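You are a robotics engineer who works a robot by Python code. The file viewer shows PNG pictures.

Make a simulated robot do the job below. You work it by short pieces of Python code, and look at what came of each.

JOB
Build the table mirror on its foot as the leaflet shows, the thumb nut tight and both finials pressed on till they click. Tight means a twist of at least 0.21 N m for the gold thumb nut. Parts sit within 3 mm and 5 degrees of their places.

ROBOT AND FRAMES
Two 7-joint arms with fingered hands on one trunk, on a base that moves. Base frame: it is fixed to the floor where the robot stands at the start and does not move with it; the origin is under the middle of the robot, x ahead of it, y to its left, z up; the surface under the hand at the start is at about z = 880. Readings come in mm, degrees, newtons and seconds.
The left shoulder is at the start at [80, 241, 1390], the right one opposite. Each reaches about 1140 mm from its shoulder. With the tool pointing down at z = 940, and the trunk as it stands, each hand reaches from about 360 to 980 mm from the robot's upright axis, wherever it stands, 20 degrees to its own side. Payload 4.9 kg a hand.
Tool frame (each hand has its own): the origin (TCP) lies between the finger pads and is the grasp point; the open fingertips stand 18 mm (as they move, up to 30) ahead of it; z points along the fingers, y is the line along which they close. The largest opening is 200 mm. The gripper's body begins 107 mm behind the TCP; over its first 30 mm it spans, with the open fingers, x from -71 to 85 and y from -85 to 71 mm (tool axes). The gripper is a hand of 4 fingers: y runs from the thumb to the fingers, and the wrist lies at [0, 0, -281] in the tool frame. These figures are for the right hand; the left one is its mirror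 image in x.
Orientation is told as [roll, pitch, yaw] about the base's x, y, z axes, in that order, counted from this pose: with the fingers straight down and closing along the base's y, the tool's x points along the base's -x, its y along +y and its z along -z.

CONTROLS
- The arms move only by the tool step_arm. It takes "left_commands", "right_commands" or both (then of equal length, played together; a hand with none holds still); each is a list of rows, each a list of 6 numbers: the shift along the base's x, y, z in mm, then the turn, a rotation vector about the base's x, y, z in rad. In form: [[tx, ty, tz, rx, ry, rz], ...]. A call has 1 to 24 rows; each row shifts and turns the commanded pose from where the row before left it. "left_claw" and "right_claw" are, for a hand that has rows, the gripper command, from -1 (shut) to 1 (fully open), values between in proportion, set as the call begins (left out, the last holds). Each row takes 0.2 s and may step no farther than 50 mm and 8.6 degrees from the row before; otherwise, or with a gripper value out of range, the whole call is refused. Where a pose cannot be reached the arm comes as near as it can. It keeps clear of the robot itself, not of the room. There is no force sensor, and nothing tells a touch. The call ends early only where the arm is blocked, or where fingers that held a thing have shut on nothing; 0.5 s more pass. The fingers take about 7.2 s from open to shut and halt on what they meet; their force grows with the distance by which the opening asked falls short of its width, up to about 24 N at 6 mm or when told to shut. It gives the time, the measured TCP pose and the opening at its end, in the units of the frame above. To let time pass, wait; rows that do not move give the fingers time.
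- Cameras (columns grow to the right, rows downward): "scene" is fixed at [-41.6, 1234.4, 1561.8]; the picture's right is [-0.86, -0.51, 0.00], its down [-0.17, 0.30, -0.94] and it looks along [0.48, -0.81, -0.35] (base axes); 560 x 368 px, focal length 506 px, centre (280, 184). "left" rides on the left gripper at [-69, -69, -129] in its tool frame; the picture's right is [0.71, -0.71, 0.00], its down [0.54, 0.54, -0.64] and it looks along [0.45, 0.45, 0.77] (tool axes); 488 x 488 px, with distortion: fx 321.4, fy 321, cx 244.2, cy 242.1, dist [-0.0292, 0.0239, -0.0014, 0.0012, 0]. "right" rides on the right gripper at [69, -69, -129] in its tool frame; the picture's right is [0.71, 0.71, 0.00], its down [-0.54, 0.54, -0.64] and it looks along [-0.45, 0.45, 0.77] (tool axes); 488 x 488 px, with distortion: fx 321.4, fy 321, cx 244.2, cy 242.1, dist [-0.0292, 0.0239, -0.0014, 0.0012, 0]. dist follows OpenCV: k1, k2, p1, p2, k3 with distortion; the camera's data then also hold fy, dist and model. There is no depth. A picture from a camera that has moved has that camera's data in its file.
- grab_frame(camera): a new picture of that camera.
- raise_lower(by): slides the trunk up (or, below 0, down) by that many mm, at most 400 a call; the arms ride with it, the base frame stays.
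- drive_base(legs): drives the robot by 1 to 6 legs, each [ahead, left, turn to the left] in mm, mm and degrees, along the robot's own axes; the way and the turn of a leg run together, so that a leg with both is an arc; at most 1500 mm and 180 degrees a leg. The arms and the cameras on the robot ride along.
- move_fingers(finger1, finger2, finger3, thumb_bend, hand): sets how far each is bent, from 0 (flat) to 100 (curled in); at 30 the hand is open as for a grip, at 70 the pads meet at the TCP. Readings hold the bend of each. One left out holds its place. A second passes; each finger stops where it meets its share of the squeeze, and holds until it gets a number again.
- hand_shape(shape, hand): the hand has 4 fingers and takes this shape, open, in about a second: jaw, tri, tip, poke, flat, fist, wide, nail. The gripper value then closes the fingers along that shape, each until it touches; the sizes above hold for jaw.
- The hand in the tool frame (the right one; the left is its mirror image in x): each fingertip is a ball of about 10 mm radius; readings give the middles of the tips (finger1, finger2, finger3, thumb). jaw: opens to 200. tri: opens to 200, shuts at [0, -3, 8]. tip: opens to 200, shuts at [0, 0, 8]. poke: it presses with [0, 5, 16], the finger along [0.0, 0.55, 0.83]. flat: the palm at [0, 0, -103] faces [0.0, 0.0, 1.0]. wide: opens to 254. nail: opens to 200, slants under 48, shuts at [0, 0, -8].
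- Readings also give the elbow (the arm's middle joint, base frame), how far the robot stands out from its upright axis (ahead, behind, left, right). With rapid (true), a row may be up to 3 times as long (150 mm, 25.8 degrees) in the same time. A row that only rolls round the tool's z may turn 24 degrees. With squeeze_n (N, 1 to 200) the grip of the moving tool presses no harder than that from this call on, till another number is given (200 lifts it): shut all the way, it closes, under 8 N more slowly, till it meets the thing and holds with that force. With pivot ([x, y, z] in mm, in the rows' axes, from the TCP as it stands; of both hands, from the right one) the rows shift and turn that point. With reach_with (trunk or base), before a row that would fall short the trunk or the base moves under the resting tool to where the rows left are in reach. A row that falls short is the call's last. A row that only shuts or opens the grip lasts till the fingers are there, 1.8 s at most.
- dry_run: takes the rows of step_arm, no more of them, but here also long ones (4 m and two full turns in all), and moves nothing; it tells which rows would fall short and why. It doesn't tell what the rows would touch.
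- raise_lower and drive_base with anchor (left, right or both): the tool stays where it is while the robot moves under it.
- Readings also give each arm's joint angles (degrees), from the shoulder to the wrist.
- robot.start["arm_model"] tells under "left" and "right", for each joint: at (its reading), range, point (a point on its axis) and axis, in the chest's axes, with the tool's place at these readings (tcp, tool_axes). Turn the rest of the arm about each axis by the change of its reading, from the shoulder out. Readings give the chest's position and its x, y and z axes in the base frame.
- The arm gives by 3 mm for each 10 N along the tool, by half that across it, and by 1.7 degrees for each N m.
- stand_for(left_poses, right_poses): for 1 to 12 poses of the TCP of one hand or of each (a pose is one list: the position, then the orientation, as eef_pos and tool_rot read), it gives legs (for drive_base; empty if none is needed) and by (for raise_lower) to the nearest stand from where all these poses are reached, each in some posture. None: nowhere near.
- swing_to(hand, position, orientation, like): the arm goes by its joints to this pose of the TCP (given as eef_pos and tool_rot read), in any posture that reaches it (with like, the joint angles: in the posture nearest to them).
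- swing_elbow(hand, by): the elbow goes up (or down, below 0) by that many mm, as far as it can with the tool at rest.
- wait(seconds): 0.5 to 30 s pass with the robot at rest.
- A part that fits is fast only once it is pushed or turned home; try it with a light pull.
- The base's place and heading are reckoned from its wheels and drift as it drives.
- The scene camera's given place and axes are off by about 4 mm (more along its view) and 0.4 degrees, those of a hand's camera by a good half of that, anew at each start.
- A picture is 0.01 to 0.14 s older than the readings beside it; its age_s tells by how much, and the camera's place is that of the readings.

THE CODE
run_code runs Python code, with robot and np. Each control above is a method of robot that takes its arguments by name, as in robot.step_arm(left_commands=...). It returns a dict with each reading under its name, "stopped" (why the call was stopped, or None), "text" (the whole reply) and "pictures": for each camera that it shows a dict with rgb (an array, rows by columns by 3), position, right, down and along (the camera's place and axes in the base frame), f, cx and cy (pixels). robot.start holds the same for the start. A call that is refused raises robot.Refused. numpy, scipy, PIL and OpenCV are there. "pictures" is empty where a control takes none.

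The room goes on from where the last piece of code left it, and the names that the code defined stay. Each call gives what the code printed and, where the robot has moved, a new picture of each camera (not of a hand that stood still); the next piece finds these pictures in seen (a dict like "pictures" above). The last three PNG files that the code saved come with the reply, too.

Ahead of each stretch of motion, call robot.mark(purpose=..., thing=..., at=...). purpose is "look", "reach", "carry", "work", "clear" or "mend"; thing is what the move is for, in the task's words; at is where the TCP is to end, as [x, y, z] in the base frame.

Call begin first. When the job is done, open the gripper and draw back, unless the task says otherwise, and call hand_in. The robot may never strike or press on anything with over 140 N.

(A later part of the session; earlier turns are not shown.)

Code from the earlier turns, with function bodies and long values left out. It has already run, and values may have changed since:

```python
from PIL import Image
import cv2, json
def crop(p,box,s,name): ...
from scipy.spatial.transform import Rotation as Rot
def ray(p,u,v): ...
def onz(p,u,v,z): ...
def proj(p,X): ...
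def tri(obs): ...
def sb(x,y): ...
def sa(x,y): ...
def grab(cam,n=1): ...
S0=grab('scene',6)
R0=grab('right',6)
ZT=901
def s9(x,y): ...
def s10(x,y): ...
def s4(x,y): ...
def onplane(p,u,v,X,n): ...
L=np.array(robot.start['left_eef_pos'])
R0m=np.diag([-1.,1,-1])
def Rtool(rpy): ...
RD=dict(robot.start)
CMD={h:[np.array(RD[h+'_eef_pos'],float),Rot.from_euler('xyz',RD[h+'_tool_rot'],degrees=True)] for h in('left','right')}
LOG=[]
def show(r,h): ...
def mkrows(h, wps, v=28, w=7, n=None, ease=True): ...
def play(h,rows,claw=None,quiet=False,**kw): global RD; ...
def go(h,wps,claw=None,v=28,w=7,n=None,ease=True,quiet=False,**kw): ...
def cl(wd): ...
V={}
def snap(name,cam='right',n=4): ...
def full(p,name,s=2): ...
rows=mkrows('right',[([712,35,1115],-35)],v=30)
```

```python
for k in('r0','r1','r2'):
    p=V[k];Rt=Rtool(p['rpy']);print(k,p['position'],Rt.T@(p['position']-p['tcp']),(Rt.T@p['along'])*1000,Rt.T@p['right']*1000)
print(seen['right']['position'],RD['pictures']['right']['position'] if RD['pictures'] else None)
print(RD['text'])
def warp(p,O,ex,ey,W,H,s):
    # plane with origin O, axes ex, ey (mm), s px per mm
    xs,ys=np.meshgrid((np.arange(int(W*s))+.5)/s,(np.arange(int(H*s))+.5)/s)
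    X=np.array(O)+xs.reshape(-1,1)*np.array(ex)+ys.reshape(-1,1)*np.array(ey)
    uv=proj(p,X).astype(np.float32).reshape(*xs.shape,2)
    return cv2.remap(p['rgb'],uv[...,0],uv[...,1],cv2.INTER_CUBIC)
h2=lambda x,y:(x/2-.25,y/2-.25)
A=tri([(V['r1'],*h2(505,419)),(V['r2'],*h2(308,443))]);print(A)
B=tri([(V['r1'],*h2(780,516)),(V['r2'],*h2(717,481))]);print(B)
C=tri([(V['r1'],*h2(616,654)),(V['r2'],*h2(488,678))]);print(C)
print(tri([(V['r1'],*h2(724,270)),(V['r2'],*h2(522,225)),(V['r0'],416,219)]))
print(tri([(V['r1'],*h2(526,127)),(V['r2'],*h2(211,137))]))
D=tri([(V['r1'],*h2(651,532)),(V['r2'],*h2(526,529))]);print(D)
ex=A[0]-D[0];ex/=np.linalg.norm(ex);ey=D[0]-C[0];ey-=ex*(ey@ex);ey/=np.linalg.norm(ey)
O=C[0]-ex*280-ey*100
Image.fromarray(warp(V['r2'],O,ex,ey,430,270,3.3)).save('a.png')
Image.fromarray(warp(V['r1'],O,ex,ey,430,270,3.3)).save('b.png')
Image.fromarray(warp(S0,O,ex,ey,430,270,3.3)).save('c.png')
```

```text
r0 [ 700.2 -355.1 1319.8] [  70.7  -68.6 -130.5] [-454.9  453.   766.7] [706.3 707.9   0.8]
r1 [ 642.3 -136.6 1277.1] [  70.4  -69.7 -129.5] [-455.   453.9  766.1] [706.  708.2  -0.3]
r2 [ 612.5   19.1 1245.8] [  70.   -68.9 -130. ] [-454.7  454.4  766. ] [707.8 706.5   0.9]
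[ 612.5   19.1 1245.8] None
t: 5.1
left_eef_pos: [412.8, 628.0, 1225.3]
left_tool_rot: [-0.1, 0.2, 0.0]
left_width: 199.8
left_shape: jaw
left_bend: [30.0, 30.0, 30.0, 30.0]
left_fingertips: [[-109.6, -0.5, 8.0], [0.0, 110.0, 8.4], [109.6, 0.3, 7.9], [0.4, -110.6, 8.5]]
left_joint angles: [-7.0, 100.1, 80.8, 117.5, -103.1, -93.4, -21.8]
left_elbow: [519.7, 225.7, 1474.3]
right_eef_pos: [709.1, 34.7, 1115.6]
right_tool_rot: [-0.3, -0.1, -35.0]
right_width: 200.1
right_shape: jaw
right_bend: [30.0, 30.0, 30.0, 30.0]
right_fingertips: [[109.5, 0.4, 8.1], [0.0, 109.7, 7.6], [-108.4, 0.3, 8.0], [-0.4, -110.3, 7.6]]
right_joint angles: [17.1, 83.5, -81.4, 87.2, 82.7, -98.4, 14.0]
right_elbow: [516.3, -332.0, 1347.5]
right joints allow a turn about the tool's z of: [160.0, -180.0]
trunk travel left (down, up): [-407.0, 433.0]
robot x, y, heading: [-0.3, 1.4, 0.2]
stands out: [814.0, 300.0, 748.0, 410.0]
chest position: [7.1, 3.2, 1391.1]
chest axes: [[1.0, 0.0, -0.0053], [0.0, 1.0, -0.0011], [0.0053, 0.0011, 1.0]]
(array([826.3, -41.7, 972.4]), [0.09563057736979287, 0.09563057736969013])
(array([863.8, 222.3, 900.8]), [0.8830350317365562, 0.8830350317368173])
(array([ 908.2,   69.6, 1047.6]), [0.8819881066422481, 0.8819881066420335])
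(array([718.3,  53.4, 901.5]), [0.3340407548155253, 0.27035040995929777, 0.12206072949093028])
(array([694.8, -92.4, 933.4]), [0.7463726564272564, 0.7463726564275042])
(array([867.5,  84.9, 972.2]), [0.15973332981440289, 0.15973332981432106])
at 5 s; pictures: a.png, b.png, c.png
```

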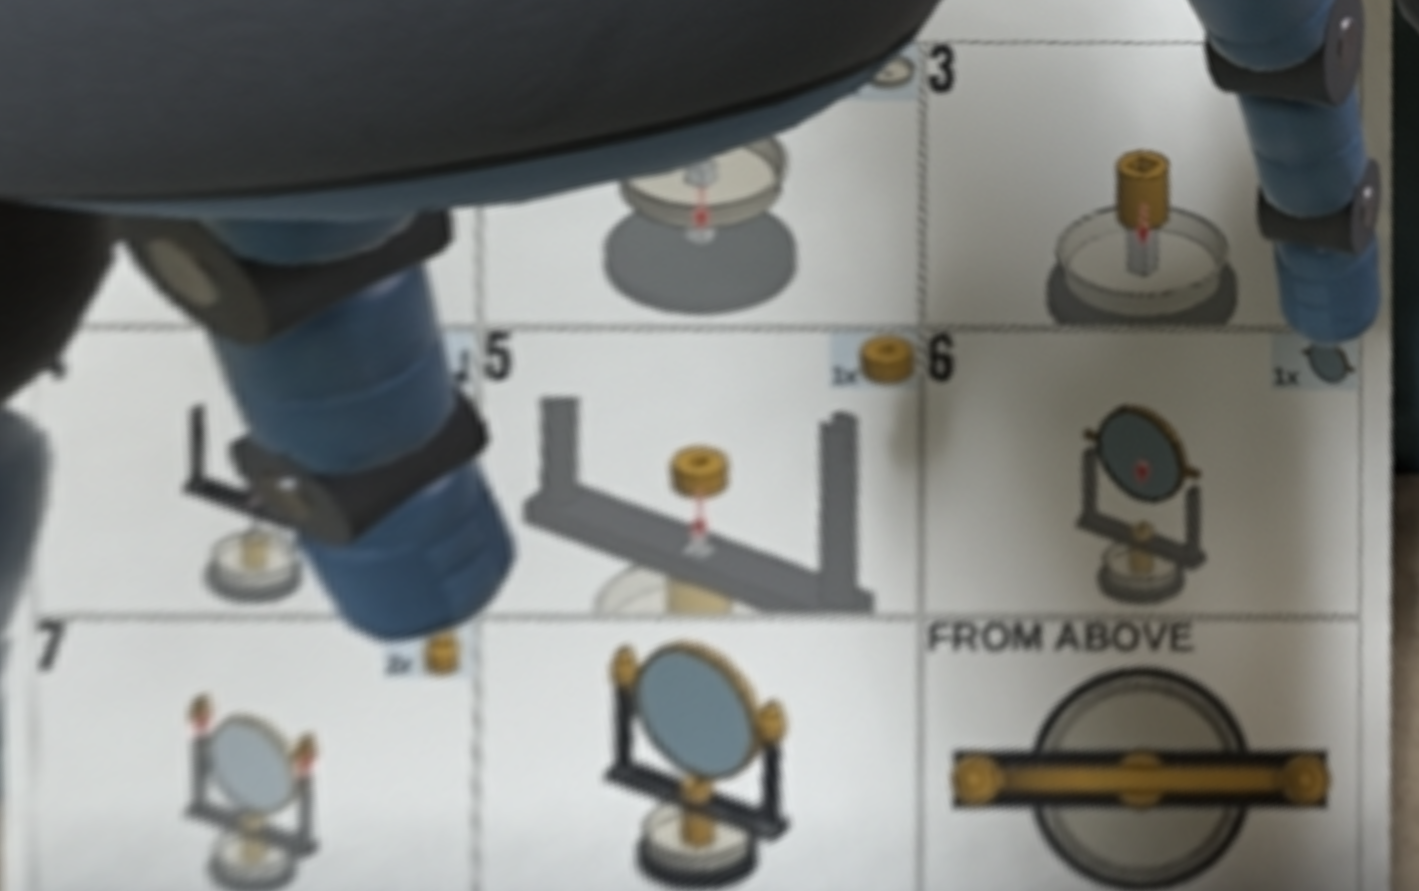

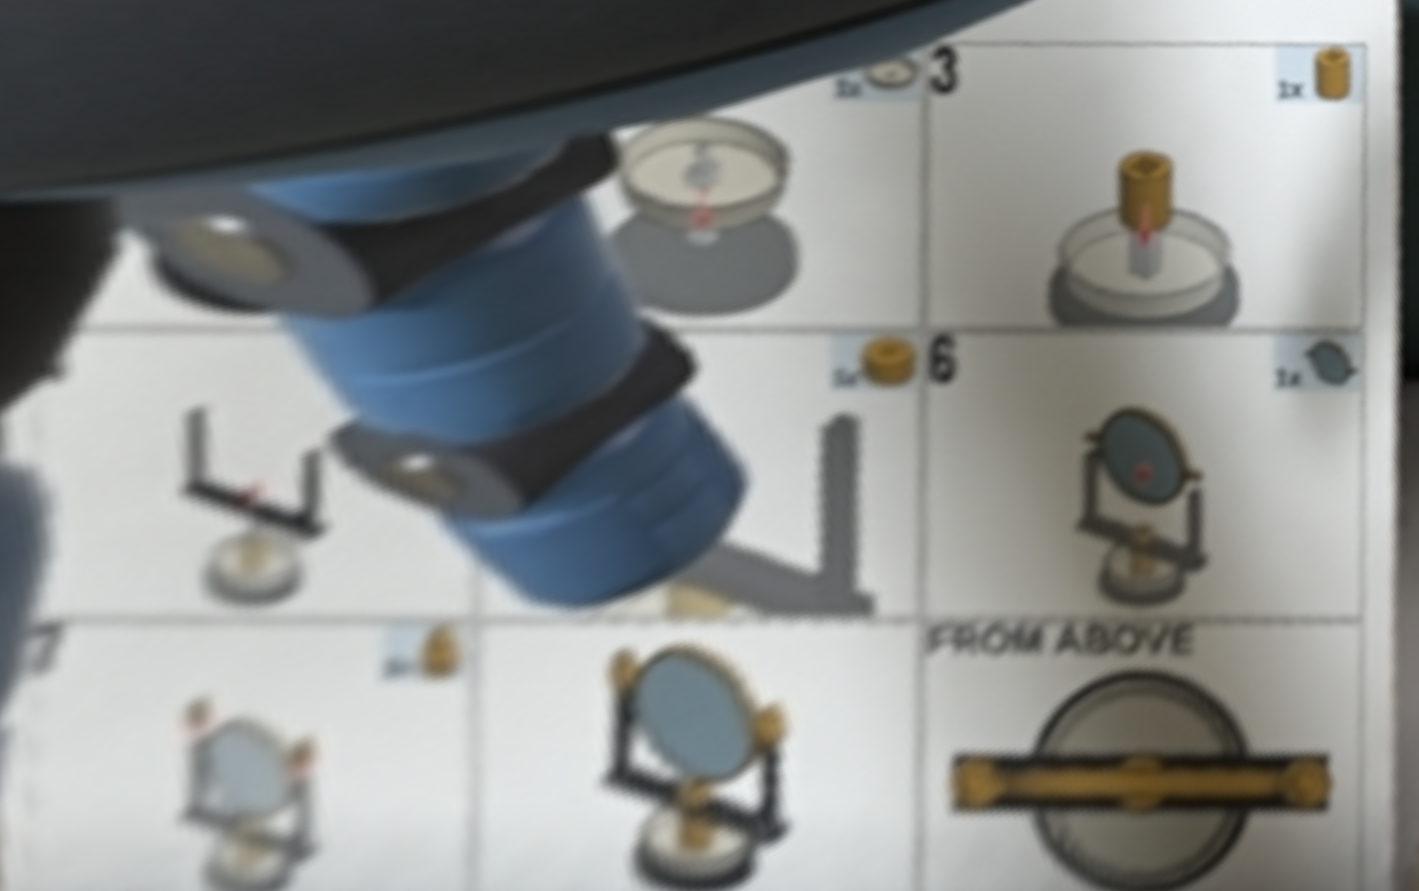

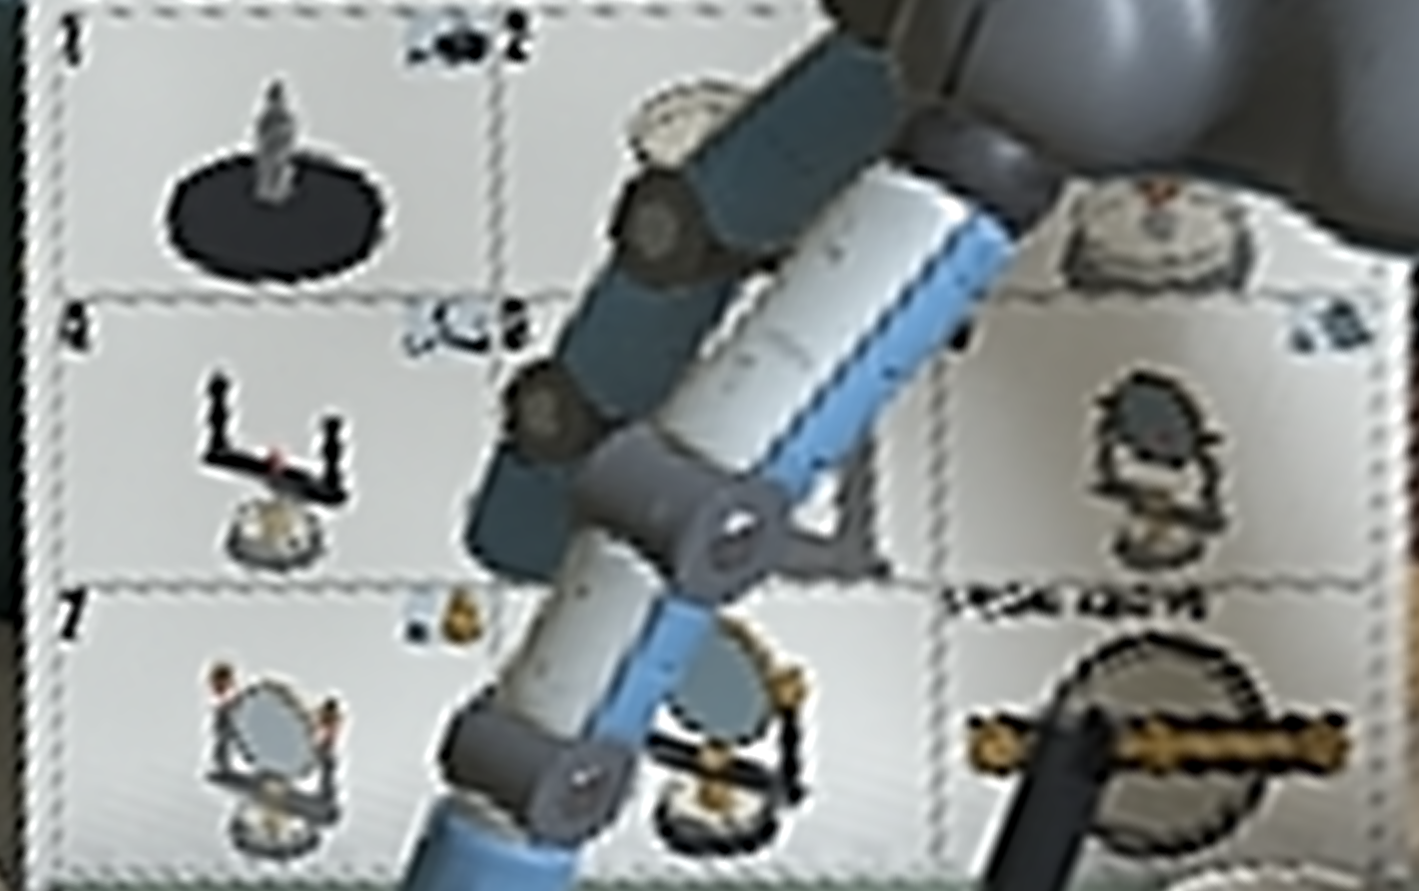

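```python
from scipy.ndimage import map_coordinates, gaussian_filter1d
from scipy.optimize import least_squares
from PIL import ImageDraw
def circ(c,r,a0=0,a1=360,n=48):
    a=np.radians(np.linspace(a0,a1,n,endpoint=(a1-a0)<360));u=np.stack([np.cos(a),np.sin(a),0*a],1);t=np.stack([-np.sin(a),np.cos(a),0*a],1)
    return np.array(c)+r*u,t
def seg(a,b,n=8,m=.15):
    a=np.array(a,float);b=np.array(b,float);f=np.linspace(m,1-m,n)[:,None]
    return a+f*(b-a),np.tile((b-a)/np.linalg.norm(b-a),(n,1))
def sqc(c,s,ang,s2=None):
    a=np.radians(ang);u=np.array([np.cos(a),np.sin(a),0])*s/2;w=np.array([-np.sin(a),np.cos(a),0])*(s2 or s)/2;c=np.array(c,float)
    return [c+u+w,c-u+w,c-u-w,c+u-w]
def square(c,s,ang,sides=(0,1,2,3),n=8,m=.2,s2=None):
    q=sqc(c,s,ang,s2);L=[seg(q[i],q[(i+1)%4],n,m) for i in sides]
    return np.vstack([l[0] for l in L]),np.vstack([l[1] for l in L])
def edges(p,X,T,rng,pol=0):
    uv=proj(p,X);t=proj(p,X+T*.1)-uv;t/=np.linalg.norm(t,axis=1)[:,None];nn=np.stack([-t[:,1],t[:,0]],1)
    s=np.arange(-rng-1,rng+1.01,.2);pts=uv[:,None]+s[None,:,None]*nn[:,None]
    pr=np.stack([map_coordinates(p['rgb'][...,c].astype(float),[pts[...,1],pts[...,0]],order=1,mode='nearest') for c in range(3)],-1)
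    g=gaussian_filter1d(pr,3,axis=1,order=1)*5
    m=np.linalg.norm(g,axis=2) if np.isscalar(pol) and pol==0 else (g.sum(2)*pol/1.73 if np.isscalar(pol) else g@np.array(pol,float))
    k=np.argmax(m[:,5:-5],1)+5;i=np.arange(len(k));a,b,c=m[i,k-1],m[i,k],m[i,k+1]
    d=s[k]+.2*np.clip(.5*(a-c)/(a-2*b+c-1e-9),-1,1)
    ok=(k>5)&(k<len(s)-6)
    return uv+d[:,None]*nn,nn,b*ok
def fit(model,x0,rngs=(4,2.5,1.5,1.5),free=None,thr=3,pr=True):
    x=np.array(x0,float);free=list(range(len(x))) if free is None else list(free)
    for rg in rngs:
        E=[edges(m[0],m[1][0],m[1][1],rg,m[2] if len(m)>2 else 0) for m in model(x)]
        def res(y):
            xx=x.copy();xx[free]=y
            return np.concatenate([(((proj(m[0],m[1][0])-e[0])*e[1]).sum(1))[e[2]>thr] for m,e in zip(model(xx),E)])
        s=least_squares(res,x[free],loss='soft_l1',f_scale=.3);x[free]=s.x
    if pr: print('fit',np.round(x,2).tolist(),'n',len(s.fun),'mad px %.2f'%np.median(abs(s.fun)))
    return x
def overlay(p,curves,box,s,name,gamma=1):
    a=p['rgb'] if gamma==1 else (255*(p['rgb']/255.)**gamma).astype(np.uint8)
    im=Image.fromarray(a).crop(box);im=im.resize((int(im.width*s),int(im.height*s)),Image.BICUBIC);d=ImageDraw.Draw(im)
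    for X in curves:
        X=X[0] if isinstance(X,tuple) else X
        for u,v in (proj(p,X)+.5-box[:2])*s: d.ellipse([u-1.2,v-1.2,u+1.2,v+1.2],fill=(255,0,0))
    im.save(name)
def boxat(p,X,h):
    u,v=proj(p,X)[0];return (int(u)-h,int(v)-h,int(u)+h,int(v)+h)
def ortho(p,c,W,s,name=None,gamma=1):
    # x up, y to the left
    a=warp(p,np.array(c,float)+[W/2,W/2,0],[0,-1,0],[-1,0,0],W,W,s)
    if gamma!=1:a=(255*(a/255.)**gamma).astype(np.uint8)
    if name: Image.fromarray(a).save(name)
    return a
for q in [(521,206),(541,224),(523,244),(503,227)]: print(onz(V['r2'],*h2(*q),903))
for q in [(412,222),(635,222)]: print(onz(V['r2'],*h2(*q),919))
xd=fit(lambda x:[(V[k],circ(x[:3],x[3],-100,100)) for k in('r1','r2')]+[(V['r2'],circ(x[:3],x[3],100,260))],[718,53,919,55])
xh=fit(lambda x:[(V[k],square(x[:3],x[3],x[4])) for k in('r1','r2')],[718,53,902,14,58])
for k in('r0','r1','r2'): fit(lambda x:[(V[k],square(x[:3],x[3],x[4]))],xh,free=[0,1,3,4])
for k,n in(('r1','a.png'),('r2','b.png')):
    overlay(V[k],[circ(xd[:3],xd[3]),square(xh[:3],xh[3],xh[4])],boxat(V[k],xd[:3],70),7,n)
```

```text
[708.9  50.7 903. ]
[715.9  62.8 903. ]
[727.7  55.8 903. ]
[720.9  43.7 903. ]
[721.3  -2.3 919. ]
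[701.9 106.3 919. ]
fit [719.12, 53.26, 915.55, 55.89] n 144 mad px 0.13
fit [718.5, 53.01, 902.28, 14.09, 62.87] n 64 mad px 0.27
fit [719.18, 52.0, 902.28, 13.93, 61.56] n 32 mad px 0.10
fit [718.04, 52.76, 902.28, 14.14, 63.11] n 32 mad px 0.06
fit [718.82, 53.12, 902.28, 14.08, 62.77] n 32 mad px 0.06
at 5 s; pictures: a.png, b.png
```

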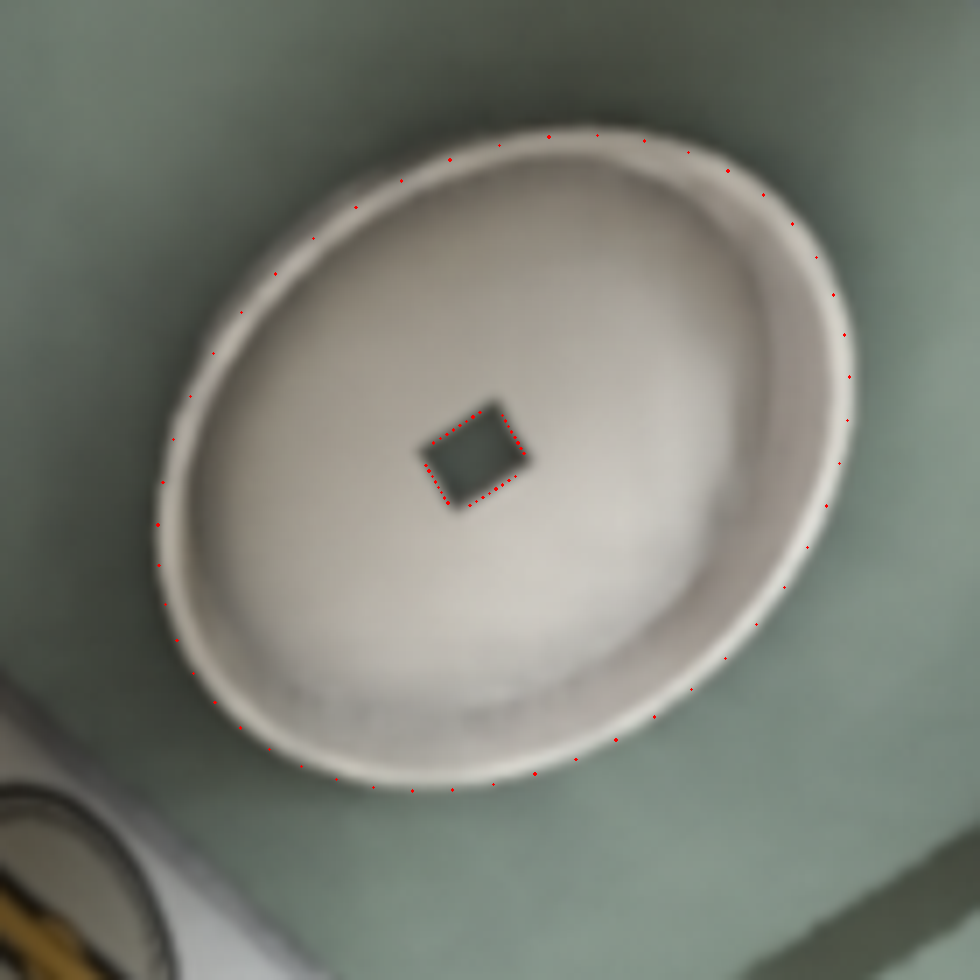

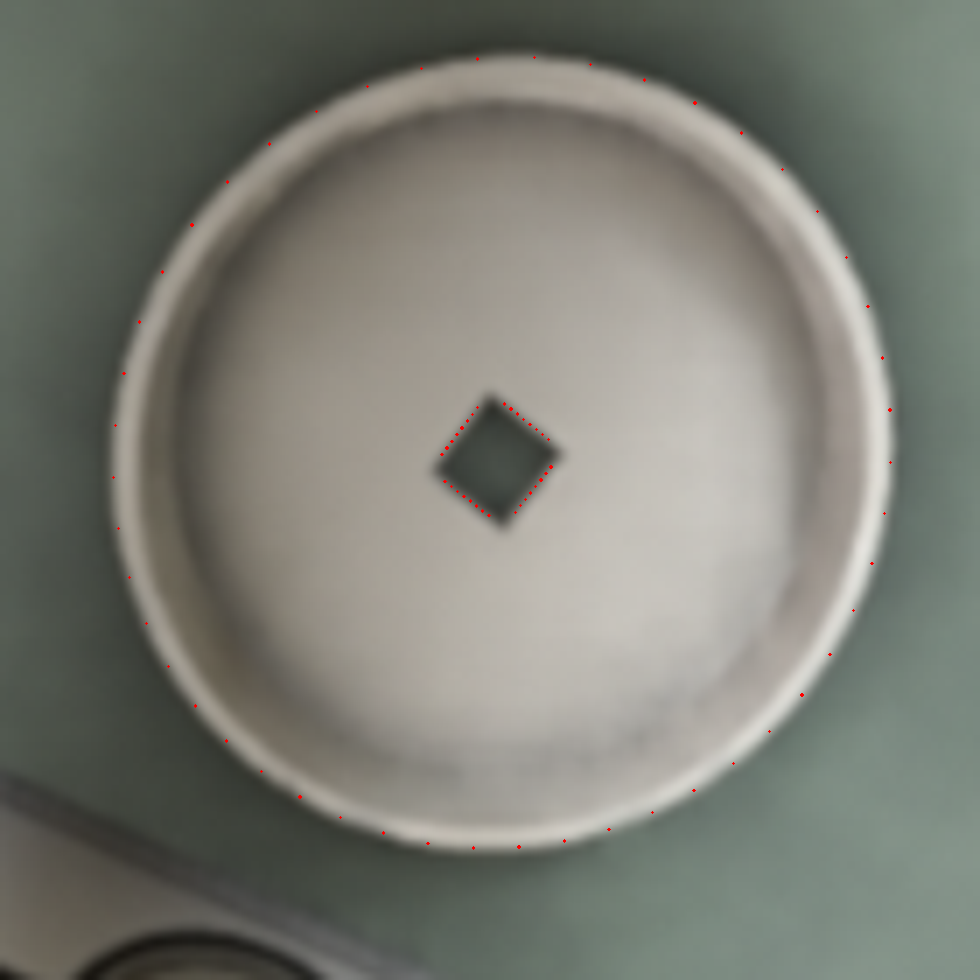

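```python
go('right',[([720,53,965],-55)],claw=cl(134),v=20)
p=snap('r3');full(p,'a.png')
xd=fit(lambda x:[(V[k],circ(x[:3],x[3],-100,100)) for k in('r1','r2')]+[(V['r2'],circ(x[:3],x[3],100,260)),(V['r3'],circ(x[:3],x[3],-40,20)),(V['r3'],circ(x[:3],x[3],50,100)),(V['r3'],circ(x[:3],x[3],-120,-70))],xd)
xh=fit(lambda x:[(V[k],square(x[:3],x[3],x[4])) for k in('r1','r2','r3')],xh)
for k in('r1','r2','r3'): fit(lambda x:[(V[k],square(x[:3],x[3],x[4]))],xh,free=[0,1,3,4])
overlay(p,[circ(xd[:3],xd[3]),square(xh[:3],xh[3],xh[4])],(0,0,488,488),2.5,'a.png')
```

```text
t 7.5 stop None pos [716.8, 53.5, 965.3] rot [-0.3, -0.2, -54.8] cmd [720.  53. 965.] [  0.   0. -55.] w 135.0
   tips [[76.4, 0.6, 8.6], [-0.1, 76.2, 7.4], [-76.0, -0.1, 8.1], [-0.2, -77.0, 8.5]] bend [43.0, 43.0, 43.0, 43.0] q [14.3, 73.7, -87.8, 80.5, 73.2, -89.6, 30.8] elb [503.9, -304.6, 1265.6]
fit [719.58, 54.38, 912.62, 56.66] n 288 mad px 0.31
fit [718.95, 54.36, 898.86, 14.52, 63.0] n 96 mad px 0.19
fit [718.73, 54.49, 898.86, 14.27, 63.11] n 32 mad px 0.06
fit [719.88, 53.45, 898.86, 14.22, 62.77] n 32 mad px 0.06
fit [718.92, 54.49, 898.86, 14.63, 62.98] n 32 mad px 0.07
at 8 s; pictures: scene, right, a.png
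```

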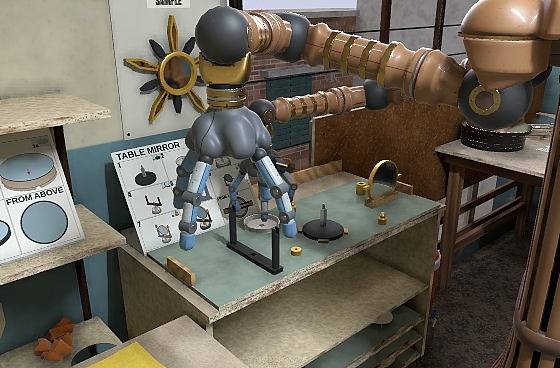

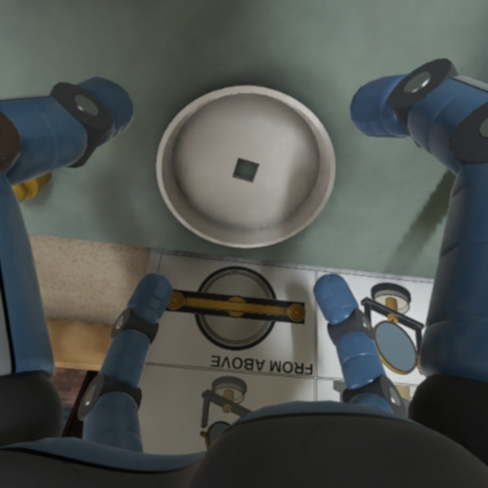

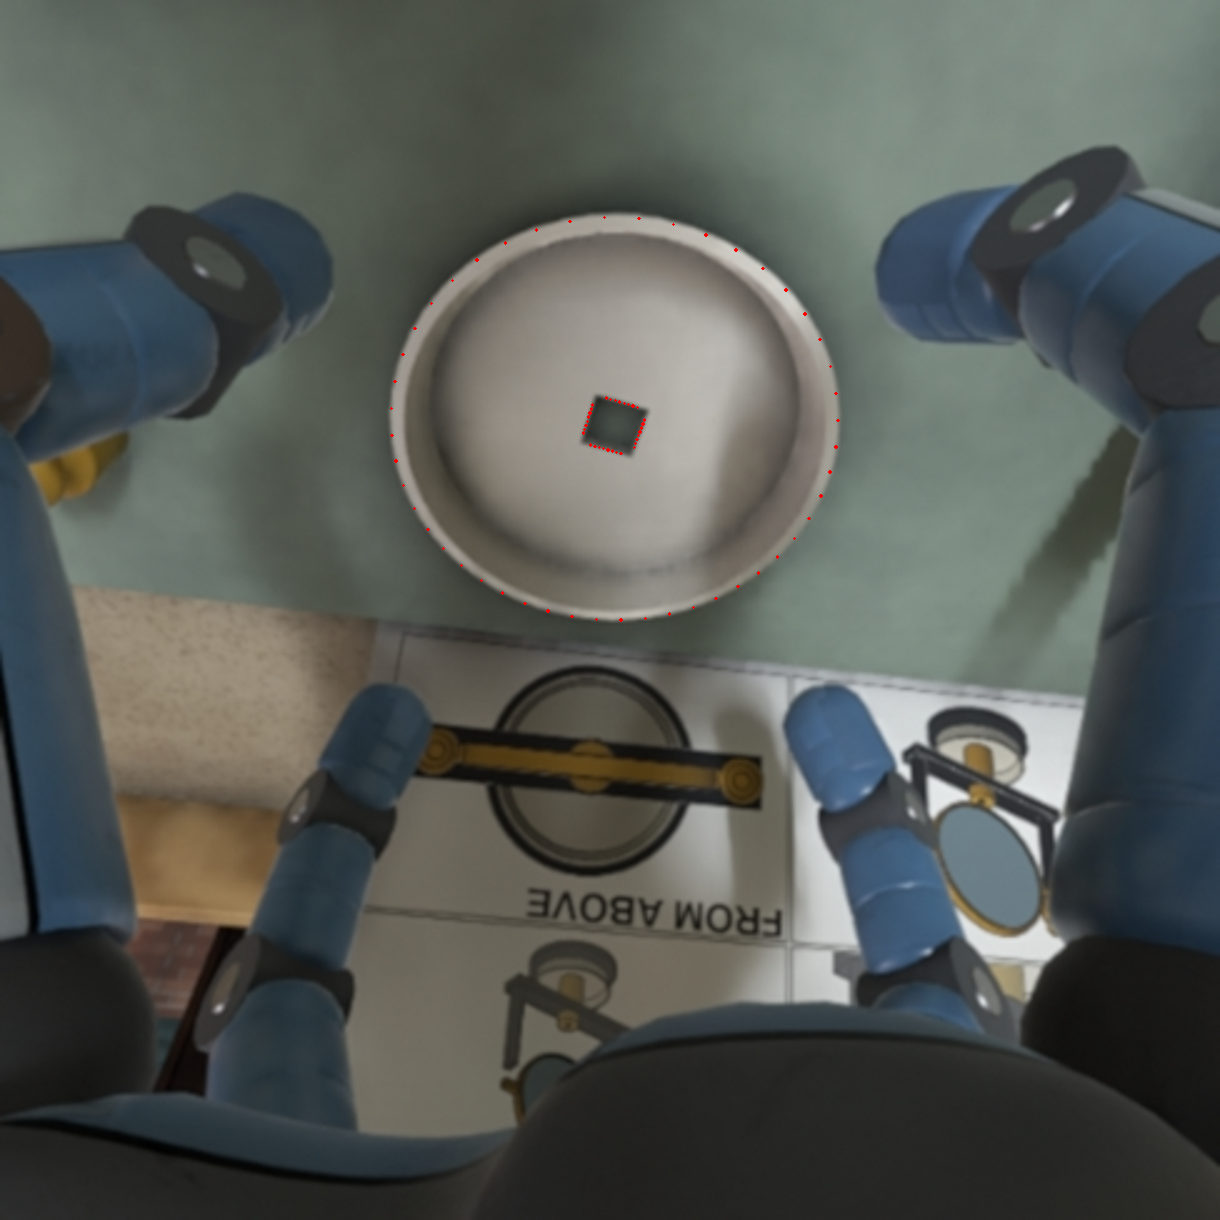

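```python
def fmask(p):
    # mask of hand parts by colour/position
    a=p['rgb'].astype(int);blue=((a[...,2]-a[...,0])>28).astype(np.uint8)
    blue=cv2.morphologyEx(blue,cv2.MORPH_OPEN,np.ones((9,9),np.uint8))
    m=cv2.dilate(blue,np.ones((25,25),np.uint8));m[392:]=1
    return m
def planetracks(keys,ref,O,ex,ey,W,H,s,hw=14,sr=12,minc=.9,nmax=150):
    ims={};ms={}
    for k in keys:
        g=cv2.cvtColor(warp(V[k],O,ex,ey,W,H,s),cv2.COLOR_RGB2GRAY).astype(np.float32)
        g=cv2.GaussianBlur(g,(0,0),.8*s);ims[k]=g/(cv2.GaussianBlur(g,(0,0),6*s)+5)
        q=dict(V[k]);q['rgb']=((1-fmask(V[k]))*255).astype(np.uint8);ms[k]=cv2.erode((warp(q,O,ex,ey,W,H,s)>200).astype(np.uint8),np.ones((2*hw+1,2*hw+1),np.uint8))
    c=cv2.goodFeaturesToTrack(ims[ref],nmax,.02,hw,mask=ms[ref],blockSize=9)
    out=[];b=hw+sr
    for x,y in c[:,0].astype(int):
        if not(b<x<ims[ref].shape[1]-b-1 and b<y<ims[ref].shape[0]-b-1):continue
        T=ims[ref][y-hw:y+hw+1,x-hw:x+hw+1];f=lambda x,y:np.array(O)+(x+.5)/s*np.array(ex)+(y+.5)/s*np.array(ey)
        tr={ref:proj(V[ref],f(x,y))[0]}
        for k in keys:
            if k==ref or not ms[k][y,x]:continue
            m=cv2.matchTemplate(ims[k][y-b:y+b+1,x-b:x+b+1],T,cv2.TM_CCOEFF_NORMED);j,i=np.unravel_index(m.argmax(),m.shape)
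            if m[j,i]<minc or not(0<i<2*sr and 0<j<2*sr):continue
            dx=.5*(m[j,i-1]-m[j,i+1])/(m[j,i-1]-2*m[j,i]+m[j,i+1]);dy=.5*(m[j-1,i]-m[j+1,i])/(m[j-1,i]-2*m[j,i]+m[j+1,i])
            tr[k]=proj(V[k],f(x+i-sr+dx,y+j-sr+dy))[0]
        if len(tr)>1:out.append((f(x,y),tr))
    return out
TR=planetracks(['r1','r2','r3'],'r2',O,ex,ey,430,270,2)
TR2=planetracks(['r0','r1','r2','r3'],'r1',[900,0,897],[0,-1,0],[-1,0,0],400,260,2,hw=24,minc=.7,nmax=60)
print(len(TR),len(TR2),[sum(k in t for _,t in TR+TR2) for k in('r0','r1','r2','r3')])
th={}
for k in('r0','r1','r2','r3'):
    x=fit(lambda x:[(V[k],square(x[:3],x[3],x[4]))],xh,free=[0,1,3,4],pr=False);th[k]=proj(V[k],x[:3])[0]
def Rcam(p):
    M=np.stack([p['right'],p['down'],p['along']],1);u,_,vt=np.linalg.svd(M);return u@vt
def adj(p,he,d=np.zeros(6)):
    q=dict(p);raw=p.get('raw',p);Rc=Rcam(raw);Rt=Rtool(p['rpy'])
    Rd=Rot.from_rotvec(np.radians(d[3:])).as_matrix()
    pos=raw['position']+Rt@he[:3];pos=p['tcp']+Rd@(pos-p['tcp'])+d[:3]
    Rn=Rd@Rc@Rot.from_rotvec(np.radians(he[3:6])).as_matrix()
    q.update(position=pos,right=Rn[:,0],down=Rn[:,1],along=Rn[:,2],raw={k:raw[k] for k in('position','right','down','along')});return q
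def BA(tracks,keys,sp=.3,sr=.05,spx=.25):
    n=len(keys);X0=np.array([t[0] for t in tracks])
    idx={k:[i for i,t in enumerate(tracks) if k in t[1]] for k in keys};uv={k:np.array([tracks[i][1][k] for i in idx[k]]) for k in keys}
    def res(z):
        he=z[:6];d=z[6:6+6*n].reshape(n,6);X=z[6+6*n:].reshape(-1,3)
        r=[he/[2,2,2,.25,.25,.25],(d/[sp,sp,sp,sr,sr,sr]).ravel()]
        for j,k in enumerate(keys):
            e=((proj(adj(V[k],he,d[j]),X[idx[k]])-uv[k])/spx).ravel();r.append(np.sign(e)*np.sqrt(2*np.log1p(e*e/2)))
        return np.concatenate(r)
    s=least_squares(res,np.r_[np.zeros(6+6*n),X0.ravel()],max_nfev=60)
    cov=np.linalg.inv(s.jac.T@s.jac+1e-9*np.eye(len(s.x)));sd=np.sqrt(np.diag(cov))
    print('he',s.x[:6].round(2).tolist(),'sd',sd[:6].round(2).tolist(),'mad',np.median(abs(s.fun[6+6*n:]))*spx)
    for j,k in enumerate(keys): print(k,s.x[6+6*j:12+6*j].round(2).tolist())
    return s.x[:6],s.x[6:6+6*n].reshape(n,6),s.x[6+6*n:].reshape(-1,3),sd[6+6*n:].reshape(-1,3)
he,dd,X,sd=BA([(xh[:3],th)]+TR+TR2,['r0','r1','r2','r3'])
print(X[0],sd[0],np.median(X[1+len(TR):,2]))
```

```text
104 8 [5, 111, 111, 35]
he [-0.03, 3.25, 0.06, -0.05, 0.02, 0.28] sd [1.33, 1.38, 2.0, 0.12, 0.13, 0.16] mad 0.027222293681711873
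r0 [-0.03, -0.05, -0.01, -0.01, 0.0, -0.0]
r1 [0.3, 0.13, -0.04, 0.02, -0.03, 0.0]
r2 [-0.57, 0.11, 0.07, 0.04, 0.04, -0.01]
r3 [0.3, -0.18, -0.02, -0.04, 0.01, -0.0]
[720.   56.8 903.1] [1.2 1.2 2.2] 897.0075425008633
at 8 s; pictures: none, as the robot has not moved
```

```python
def tipsw(p): return p['tips']@Rtool(p['rpy']).T+p['tcp']
def sph(p,c,r,a0=0,a1=360,n=36,ref=None):
    d=np.array(c)-p['position'];D=np.linalg.norm(d);d/=D
    u=np.array(ref if ref is not None else [0,0,-1.]);u=u-d*(u@d);u/=np.linalg.norm(u);w=np.cross(d,u)
    a=np.radians(np.linspace(a0,a1,n))[:,None]
    return c-d*r*r/D+r*np.sqrt(1-r*r/D/D)*(np.cos(a)*u+np.sin(a)*w),-np.sin(a)*u+np.cos(a)*w
p=V['r3'];overlay(p,[sph(p,c,10) for c in tipsw(p)],(40,50,450,350),3.6,'a.png')
p=V['r2'];overlay(p,[sph(p,c,10) for c in tipsw(p)],(0,0,488,360),3,'b.png')
```

```text
at 8 s; pictures: a.png, b.png
```

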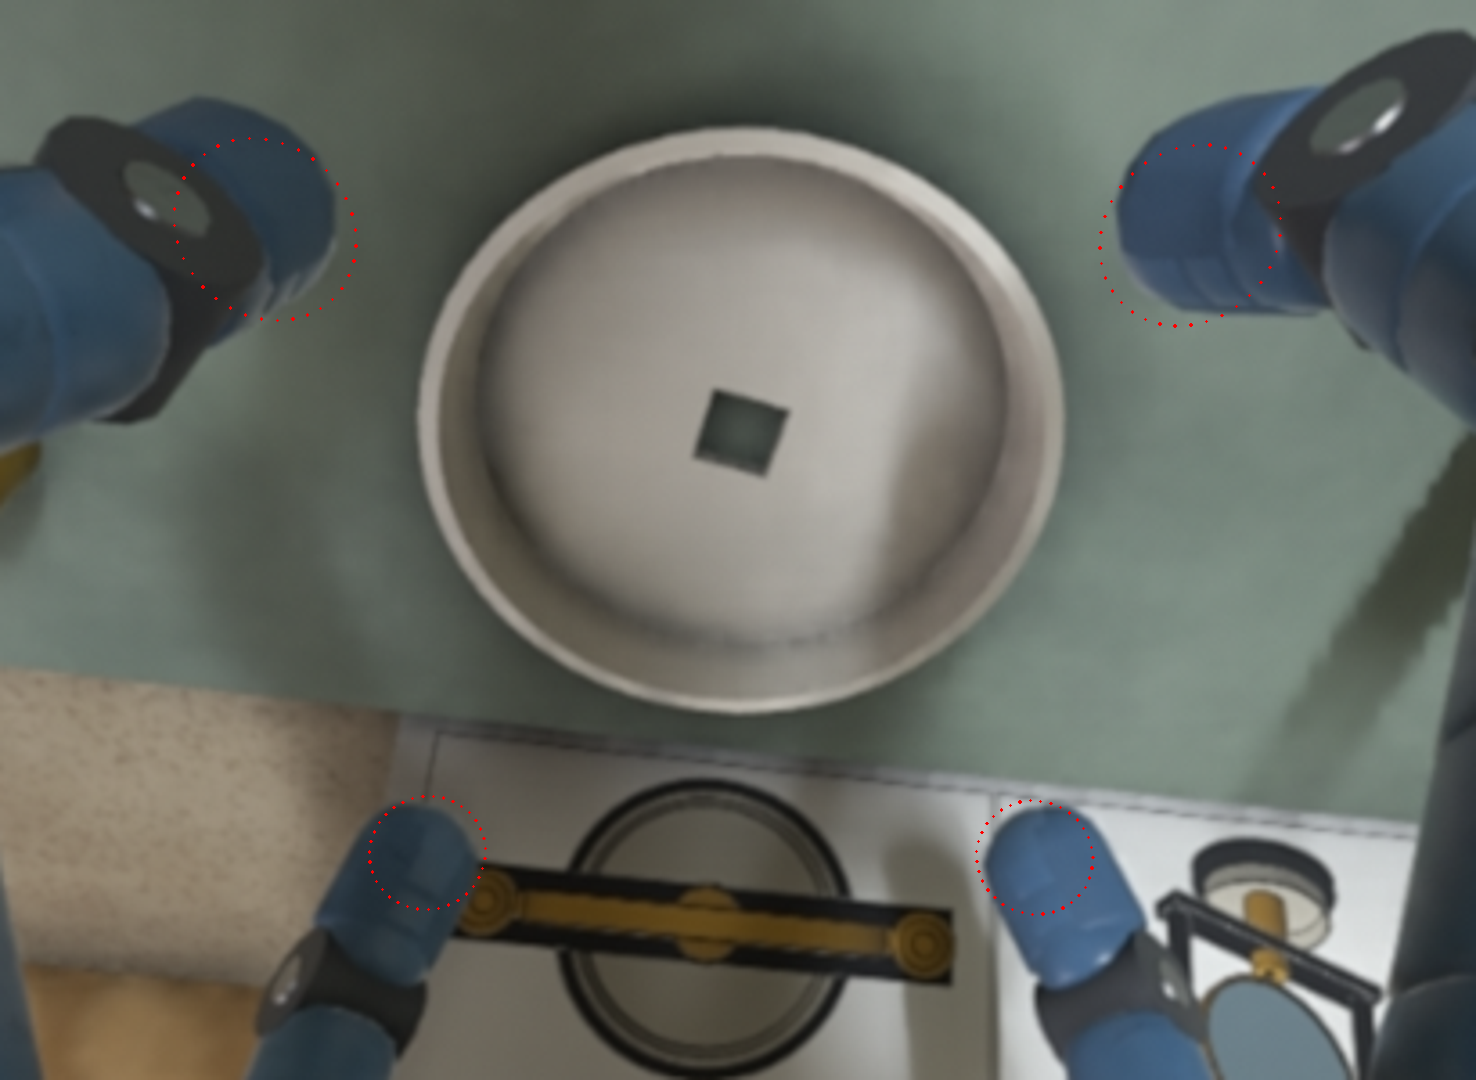

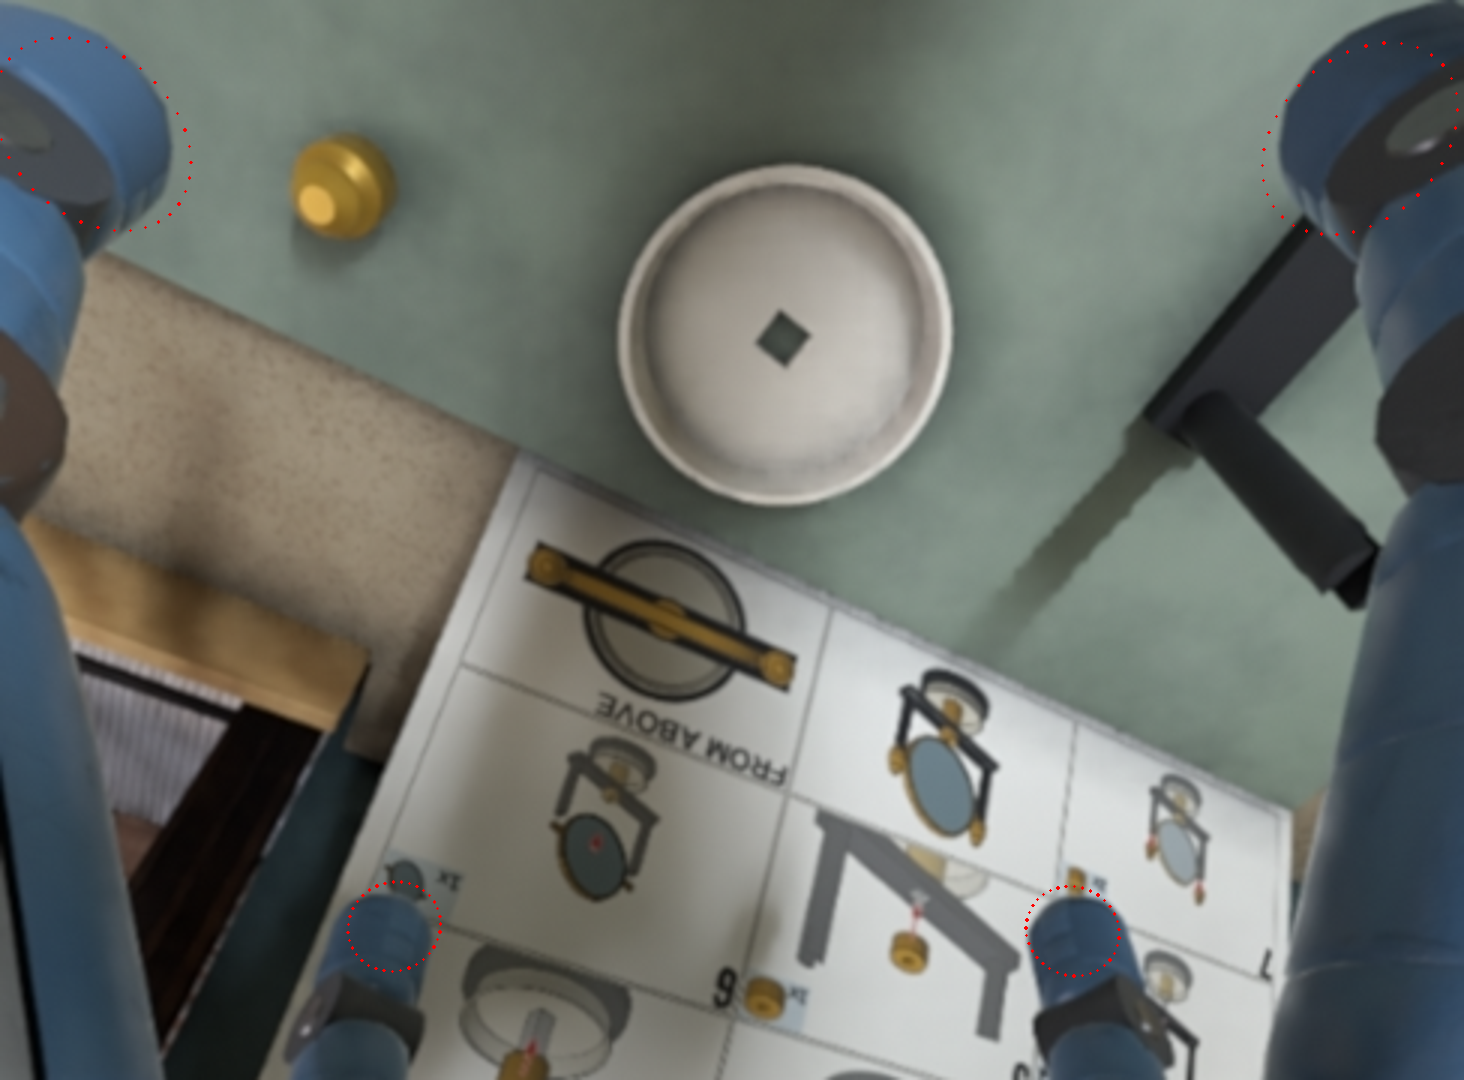

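```python
go('right',[([722.3,54,916.5],-55)],v=12)
p=snap('r4')
print(p['position'],Rtool(p['rpy']).T@(p['position']-p['tcp']))
xh=fit(lambda x:[(V[k],square(x[:3],x[3],x[4])) for k in('r1','r2','r3','r4')],xh)
for k in('r1','r2','r3','r4'): fit(lambda x:[(V[k],square(x[:3],x[3],x[4]))],xh,free=[0,1,3,4])
overlay(p,[circ(xd[:3],xd[3]),square(xh[:3],xh[3],xh[4])]+[sph(p,c,10) for c in tipsw(p)],(0,0,488,488),2.5,'a.png')
```

```text
t 9.4 stop None pos [720.8, 53.2, 919.0] rot [-0.3, -0.3, -54.8] cmd [722.3  54.  916.5] [  0.   0. -55.] w 135.0
   tips [[76.4, 0.6, 8.6], [0.3, 77.3, 8.3], [-76.7, 0.3, 8.8], [-0.2, -77.0, 8.5]] bend [43.0, 43.0, 43.0, 43.0] q [13.6, 70.5, -89.1, 77.4, 70.4, -86.8, 28.9] elb [499.9, -300.6, 1242.6]
[ 624.3   71.2 1047.9] [  69.7  -69.2 -128.9]
fit [719.19, 54.13, 900.47, 14.35, 62.95] n 120 mad px 0.50
fit [718.41, 53.67, 900.47, 14.21, 63.11] n 32 mad px 0.06
fit [719.38, 53.29, 900.47, 14.15, 62.77] n 32 mad px 0.06
fit [718.1, 54.64, 900.47, 14.51, 62.98] n 32 mad px 0.07
fit [719.6, 54.74, 900.47, 14.46, 63.3] n 32 mad px 0.04
at 9 s; pictures: scene, right, a.png
```

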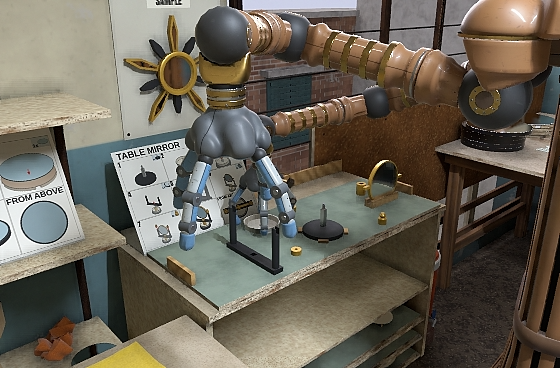

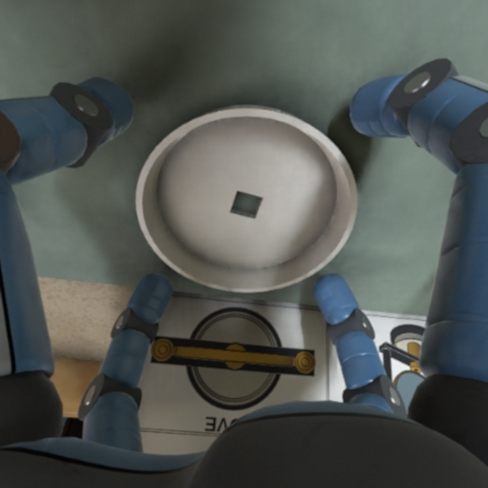

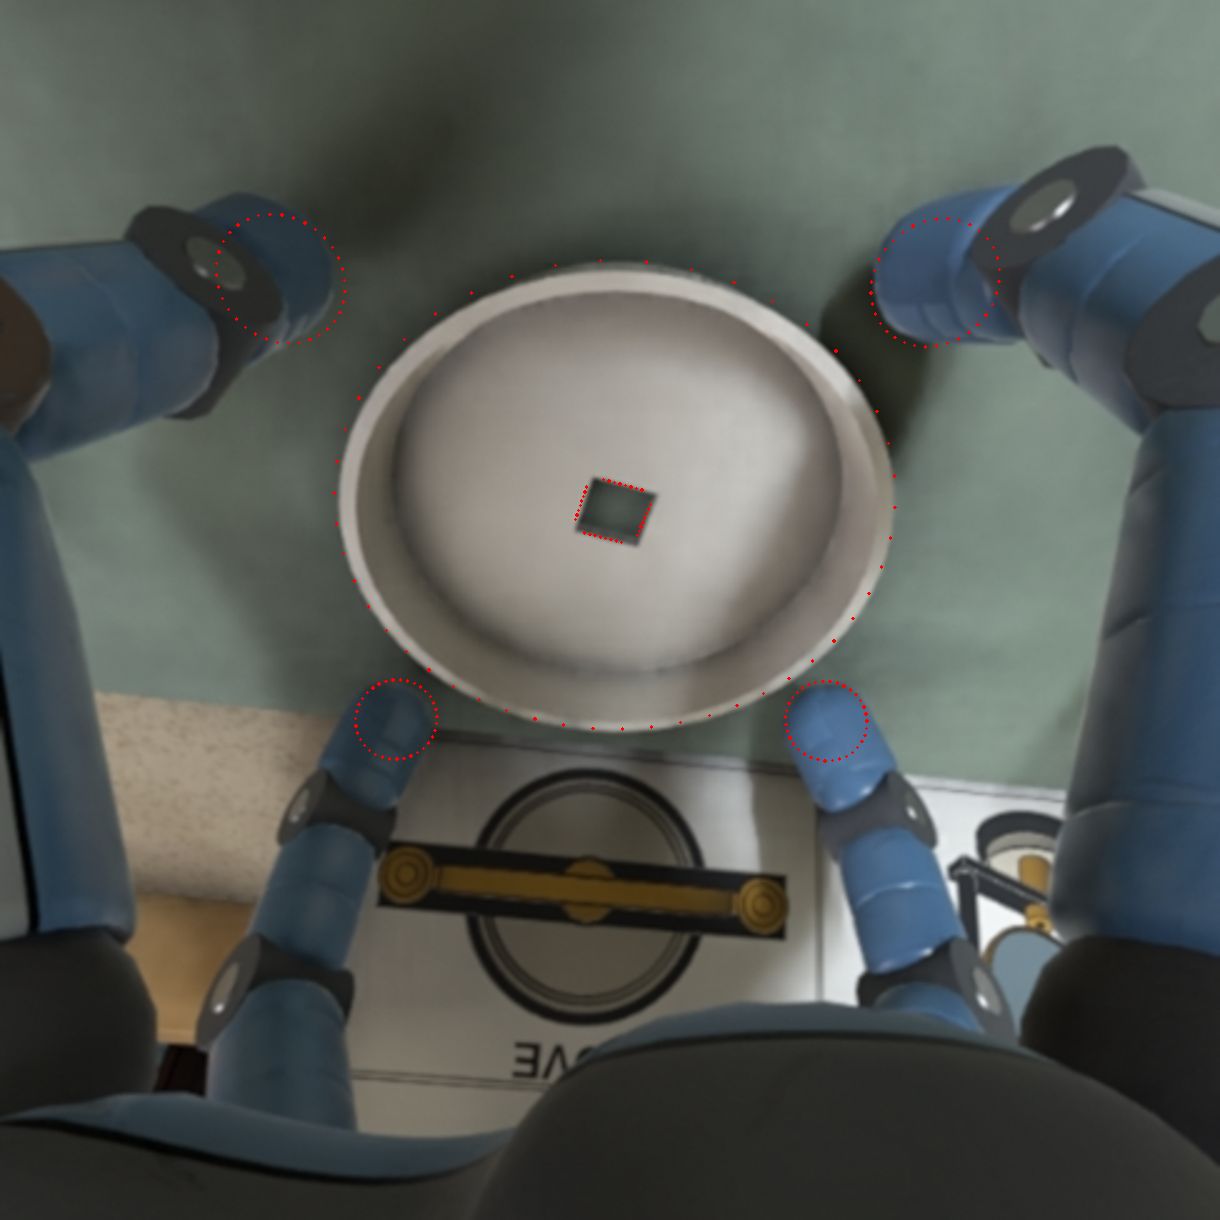

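```python
Z=[[0.]*6]
play('right',Z,claw=-1,squeeze_n=12)
p=snap('r5');full(p,'a.png')
print(p['position'],Rtool(p['rpy']).T@(p['position']-p['tcp']))
fit(lambda x:[(p,square(x[:3],x[3],x[4]))],xh,free=[0,1,3,4])
# post from the scene camera
B0=onz(S0,*s9(390,447),912);print(B0)
nrm=B0-S0['position'];nrm[2]=0
for q in[(388,410),(392,258),(393,205)]: print(onplane(S0,*s9(*q),B0,nrm))
print('dish by scene',onz(S0,*s10(470,315),914))
```

```text
t 11.3 stop None pos [720.8, 53.3, 918.8] rot [-0.2, -0.2, -54.8] cmd [722.3  54.  916.5] [  0.   0. -55.] w 107.0
   tips [[63.4, -0.2, 7.8], [-0.2, 64.1, 8.4], [-63.2, -0.4, 7.9], [0.5, -62.6, 7.5]] bend [49.0, 48.0, 49.0, 49.0] q [13.7, 70.4, -89.1, 77.4, 70.4, -86.8, 29.0] elb [499.3, -297.5, 1240.7]
[ 624.3   71.2 1047.8] [  69.8  -69.  -129. ]
fit [719.0, 53.45, 900.47, 14.48, 62.15] n 32 mad px 0.05
[544.4 -15.3 912. ]
[545.4 -14.9 925.5]
[545.6 -14.7 980.2]
[545.8 -14.6 998.9]
dish by scene [732.1  31.6 914. ]
at 11 s; pictures: scene, right, a.png
```

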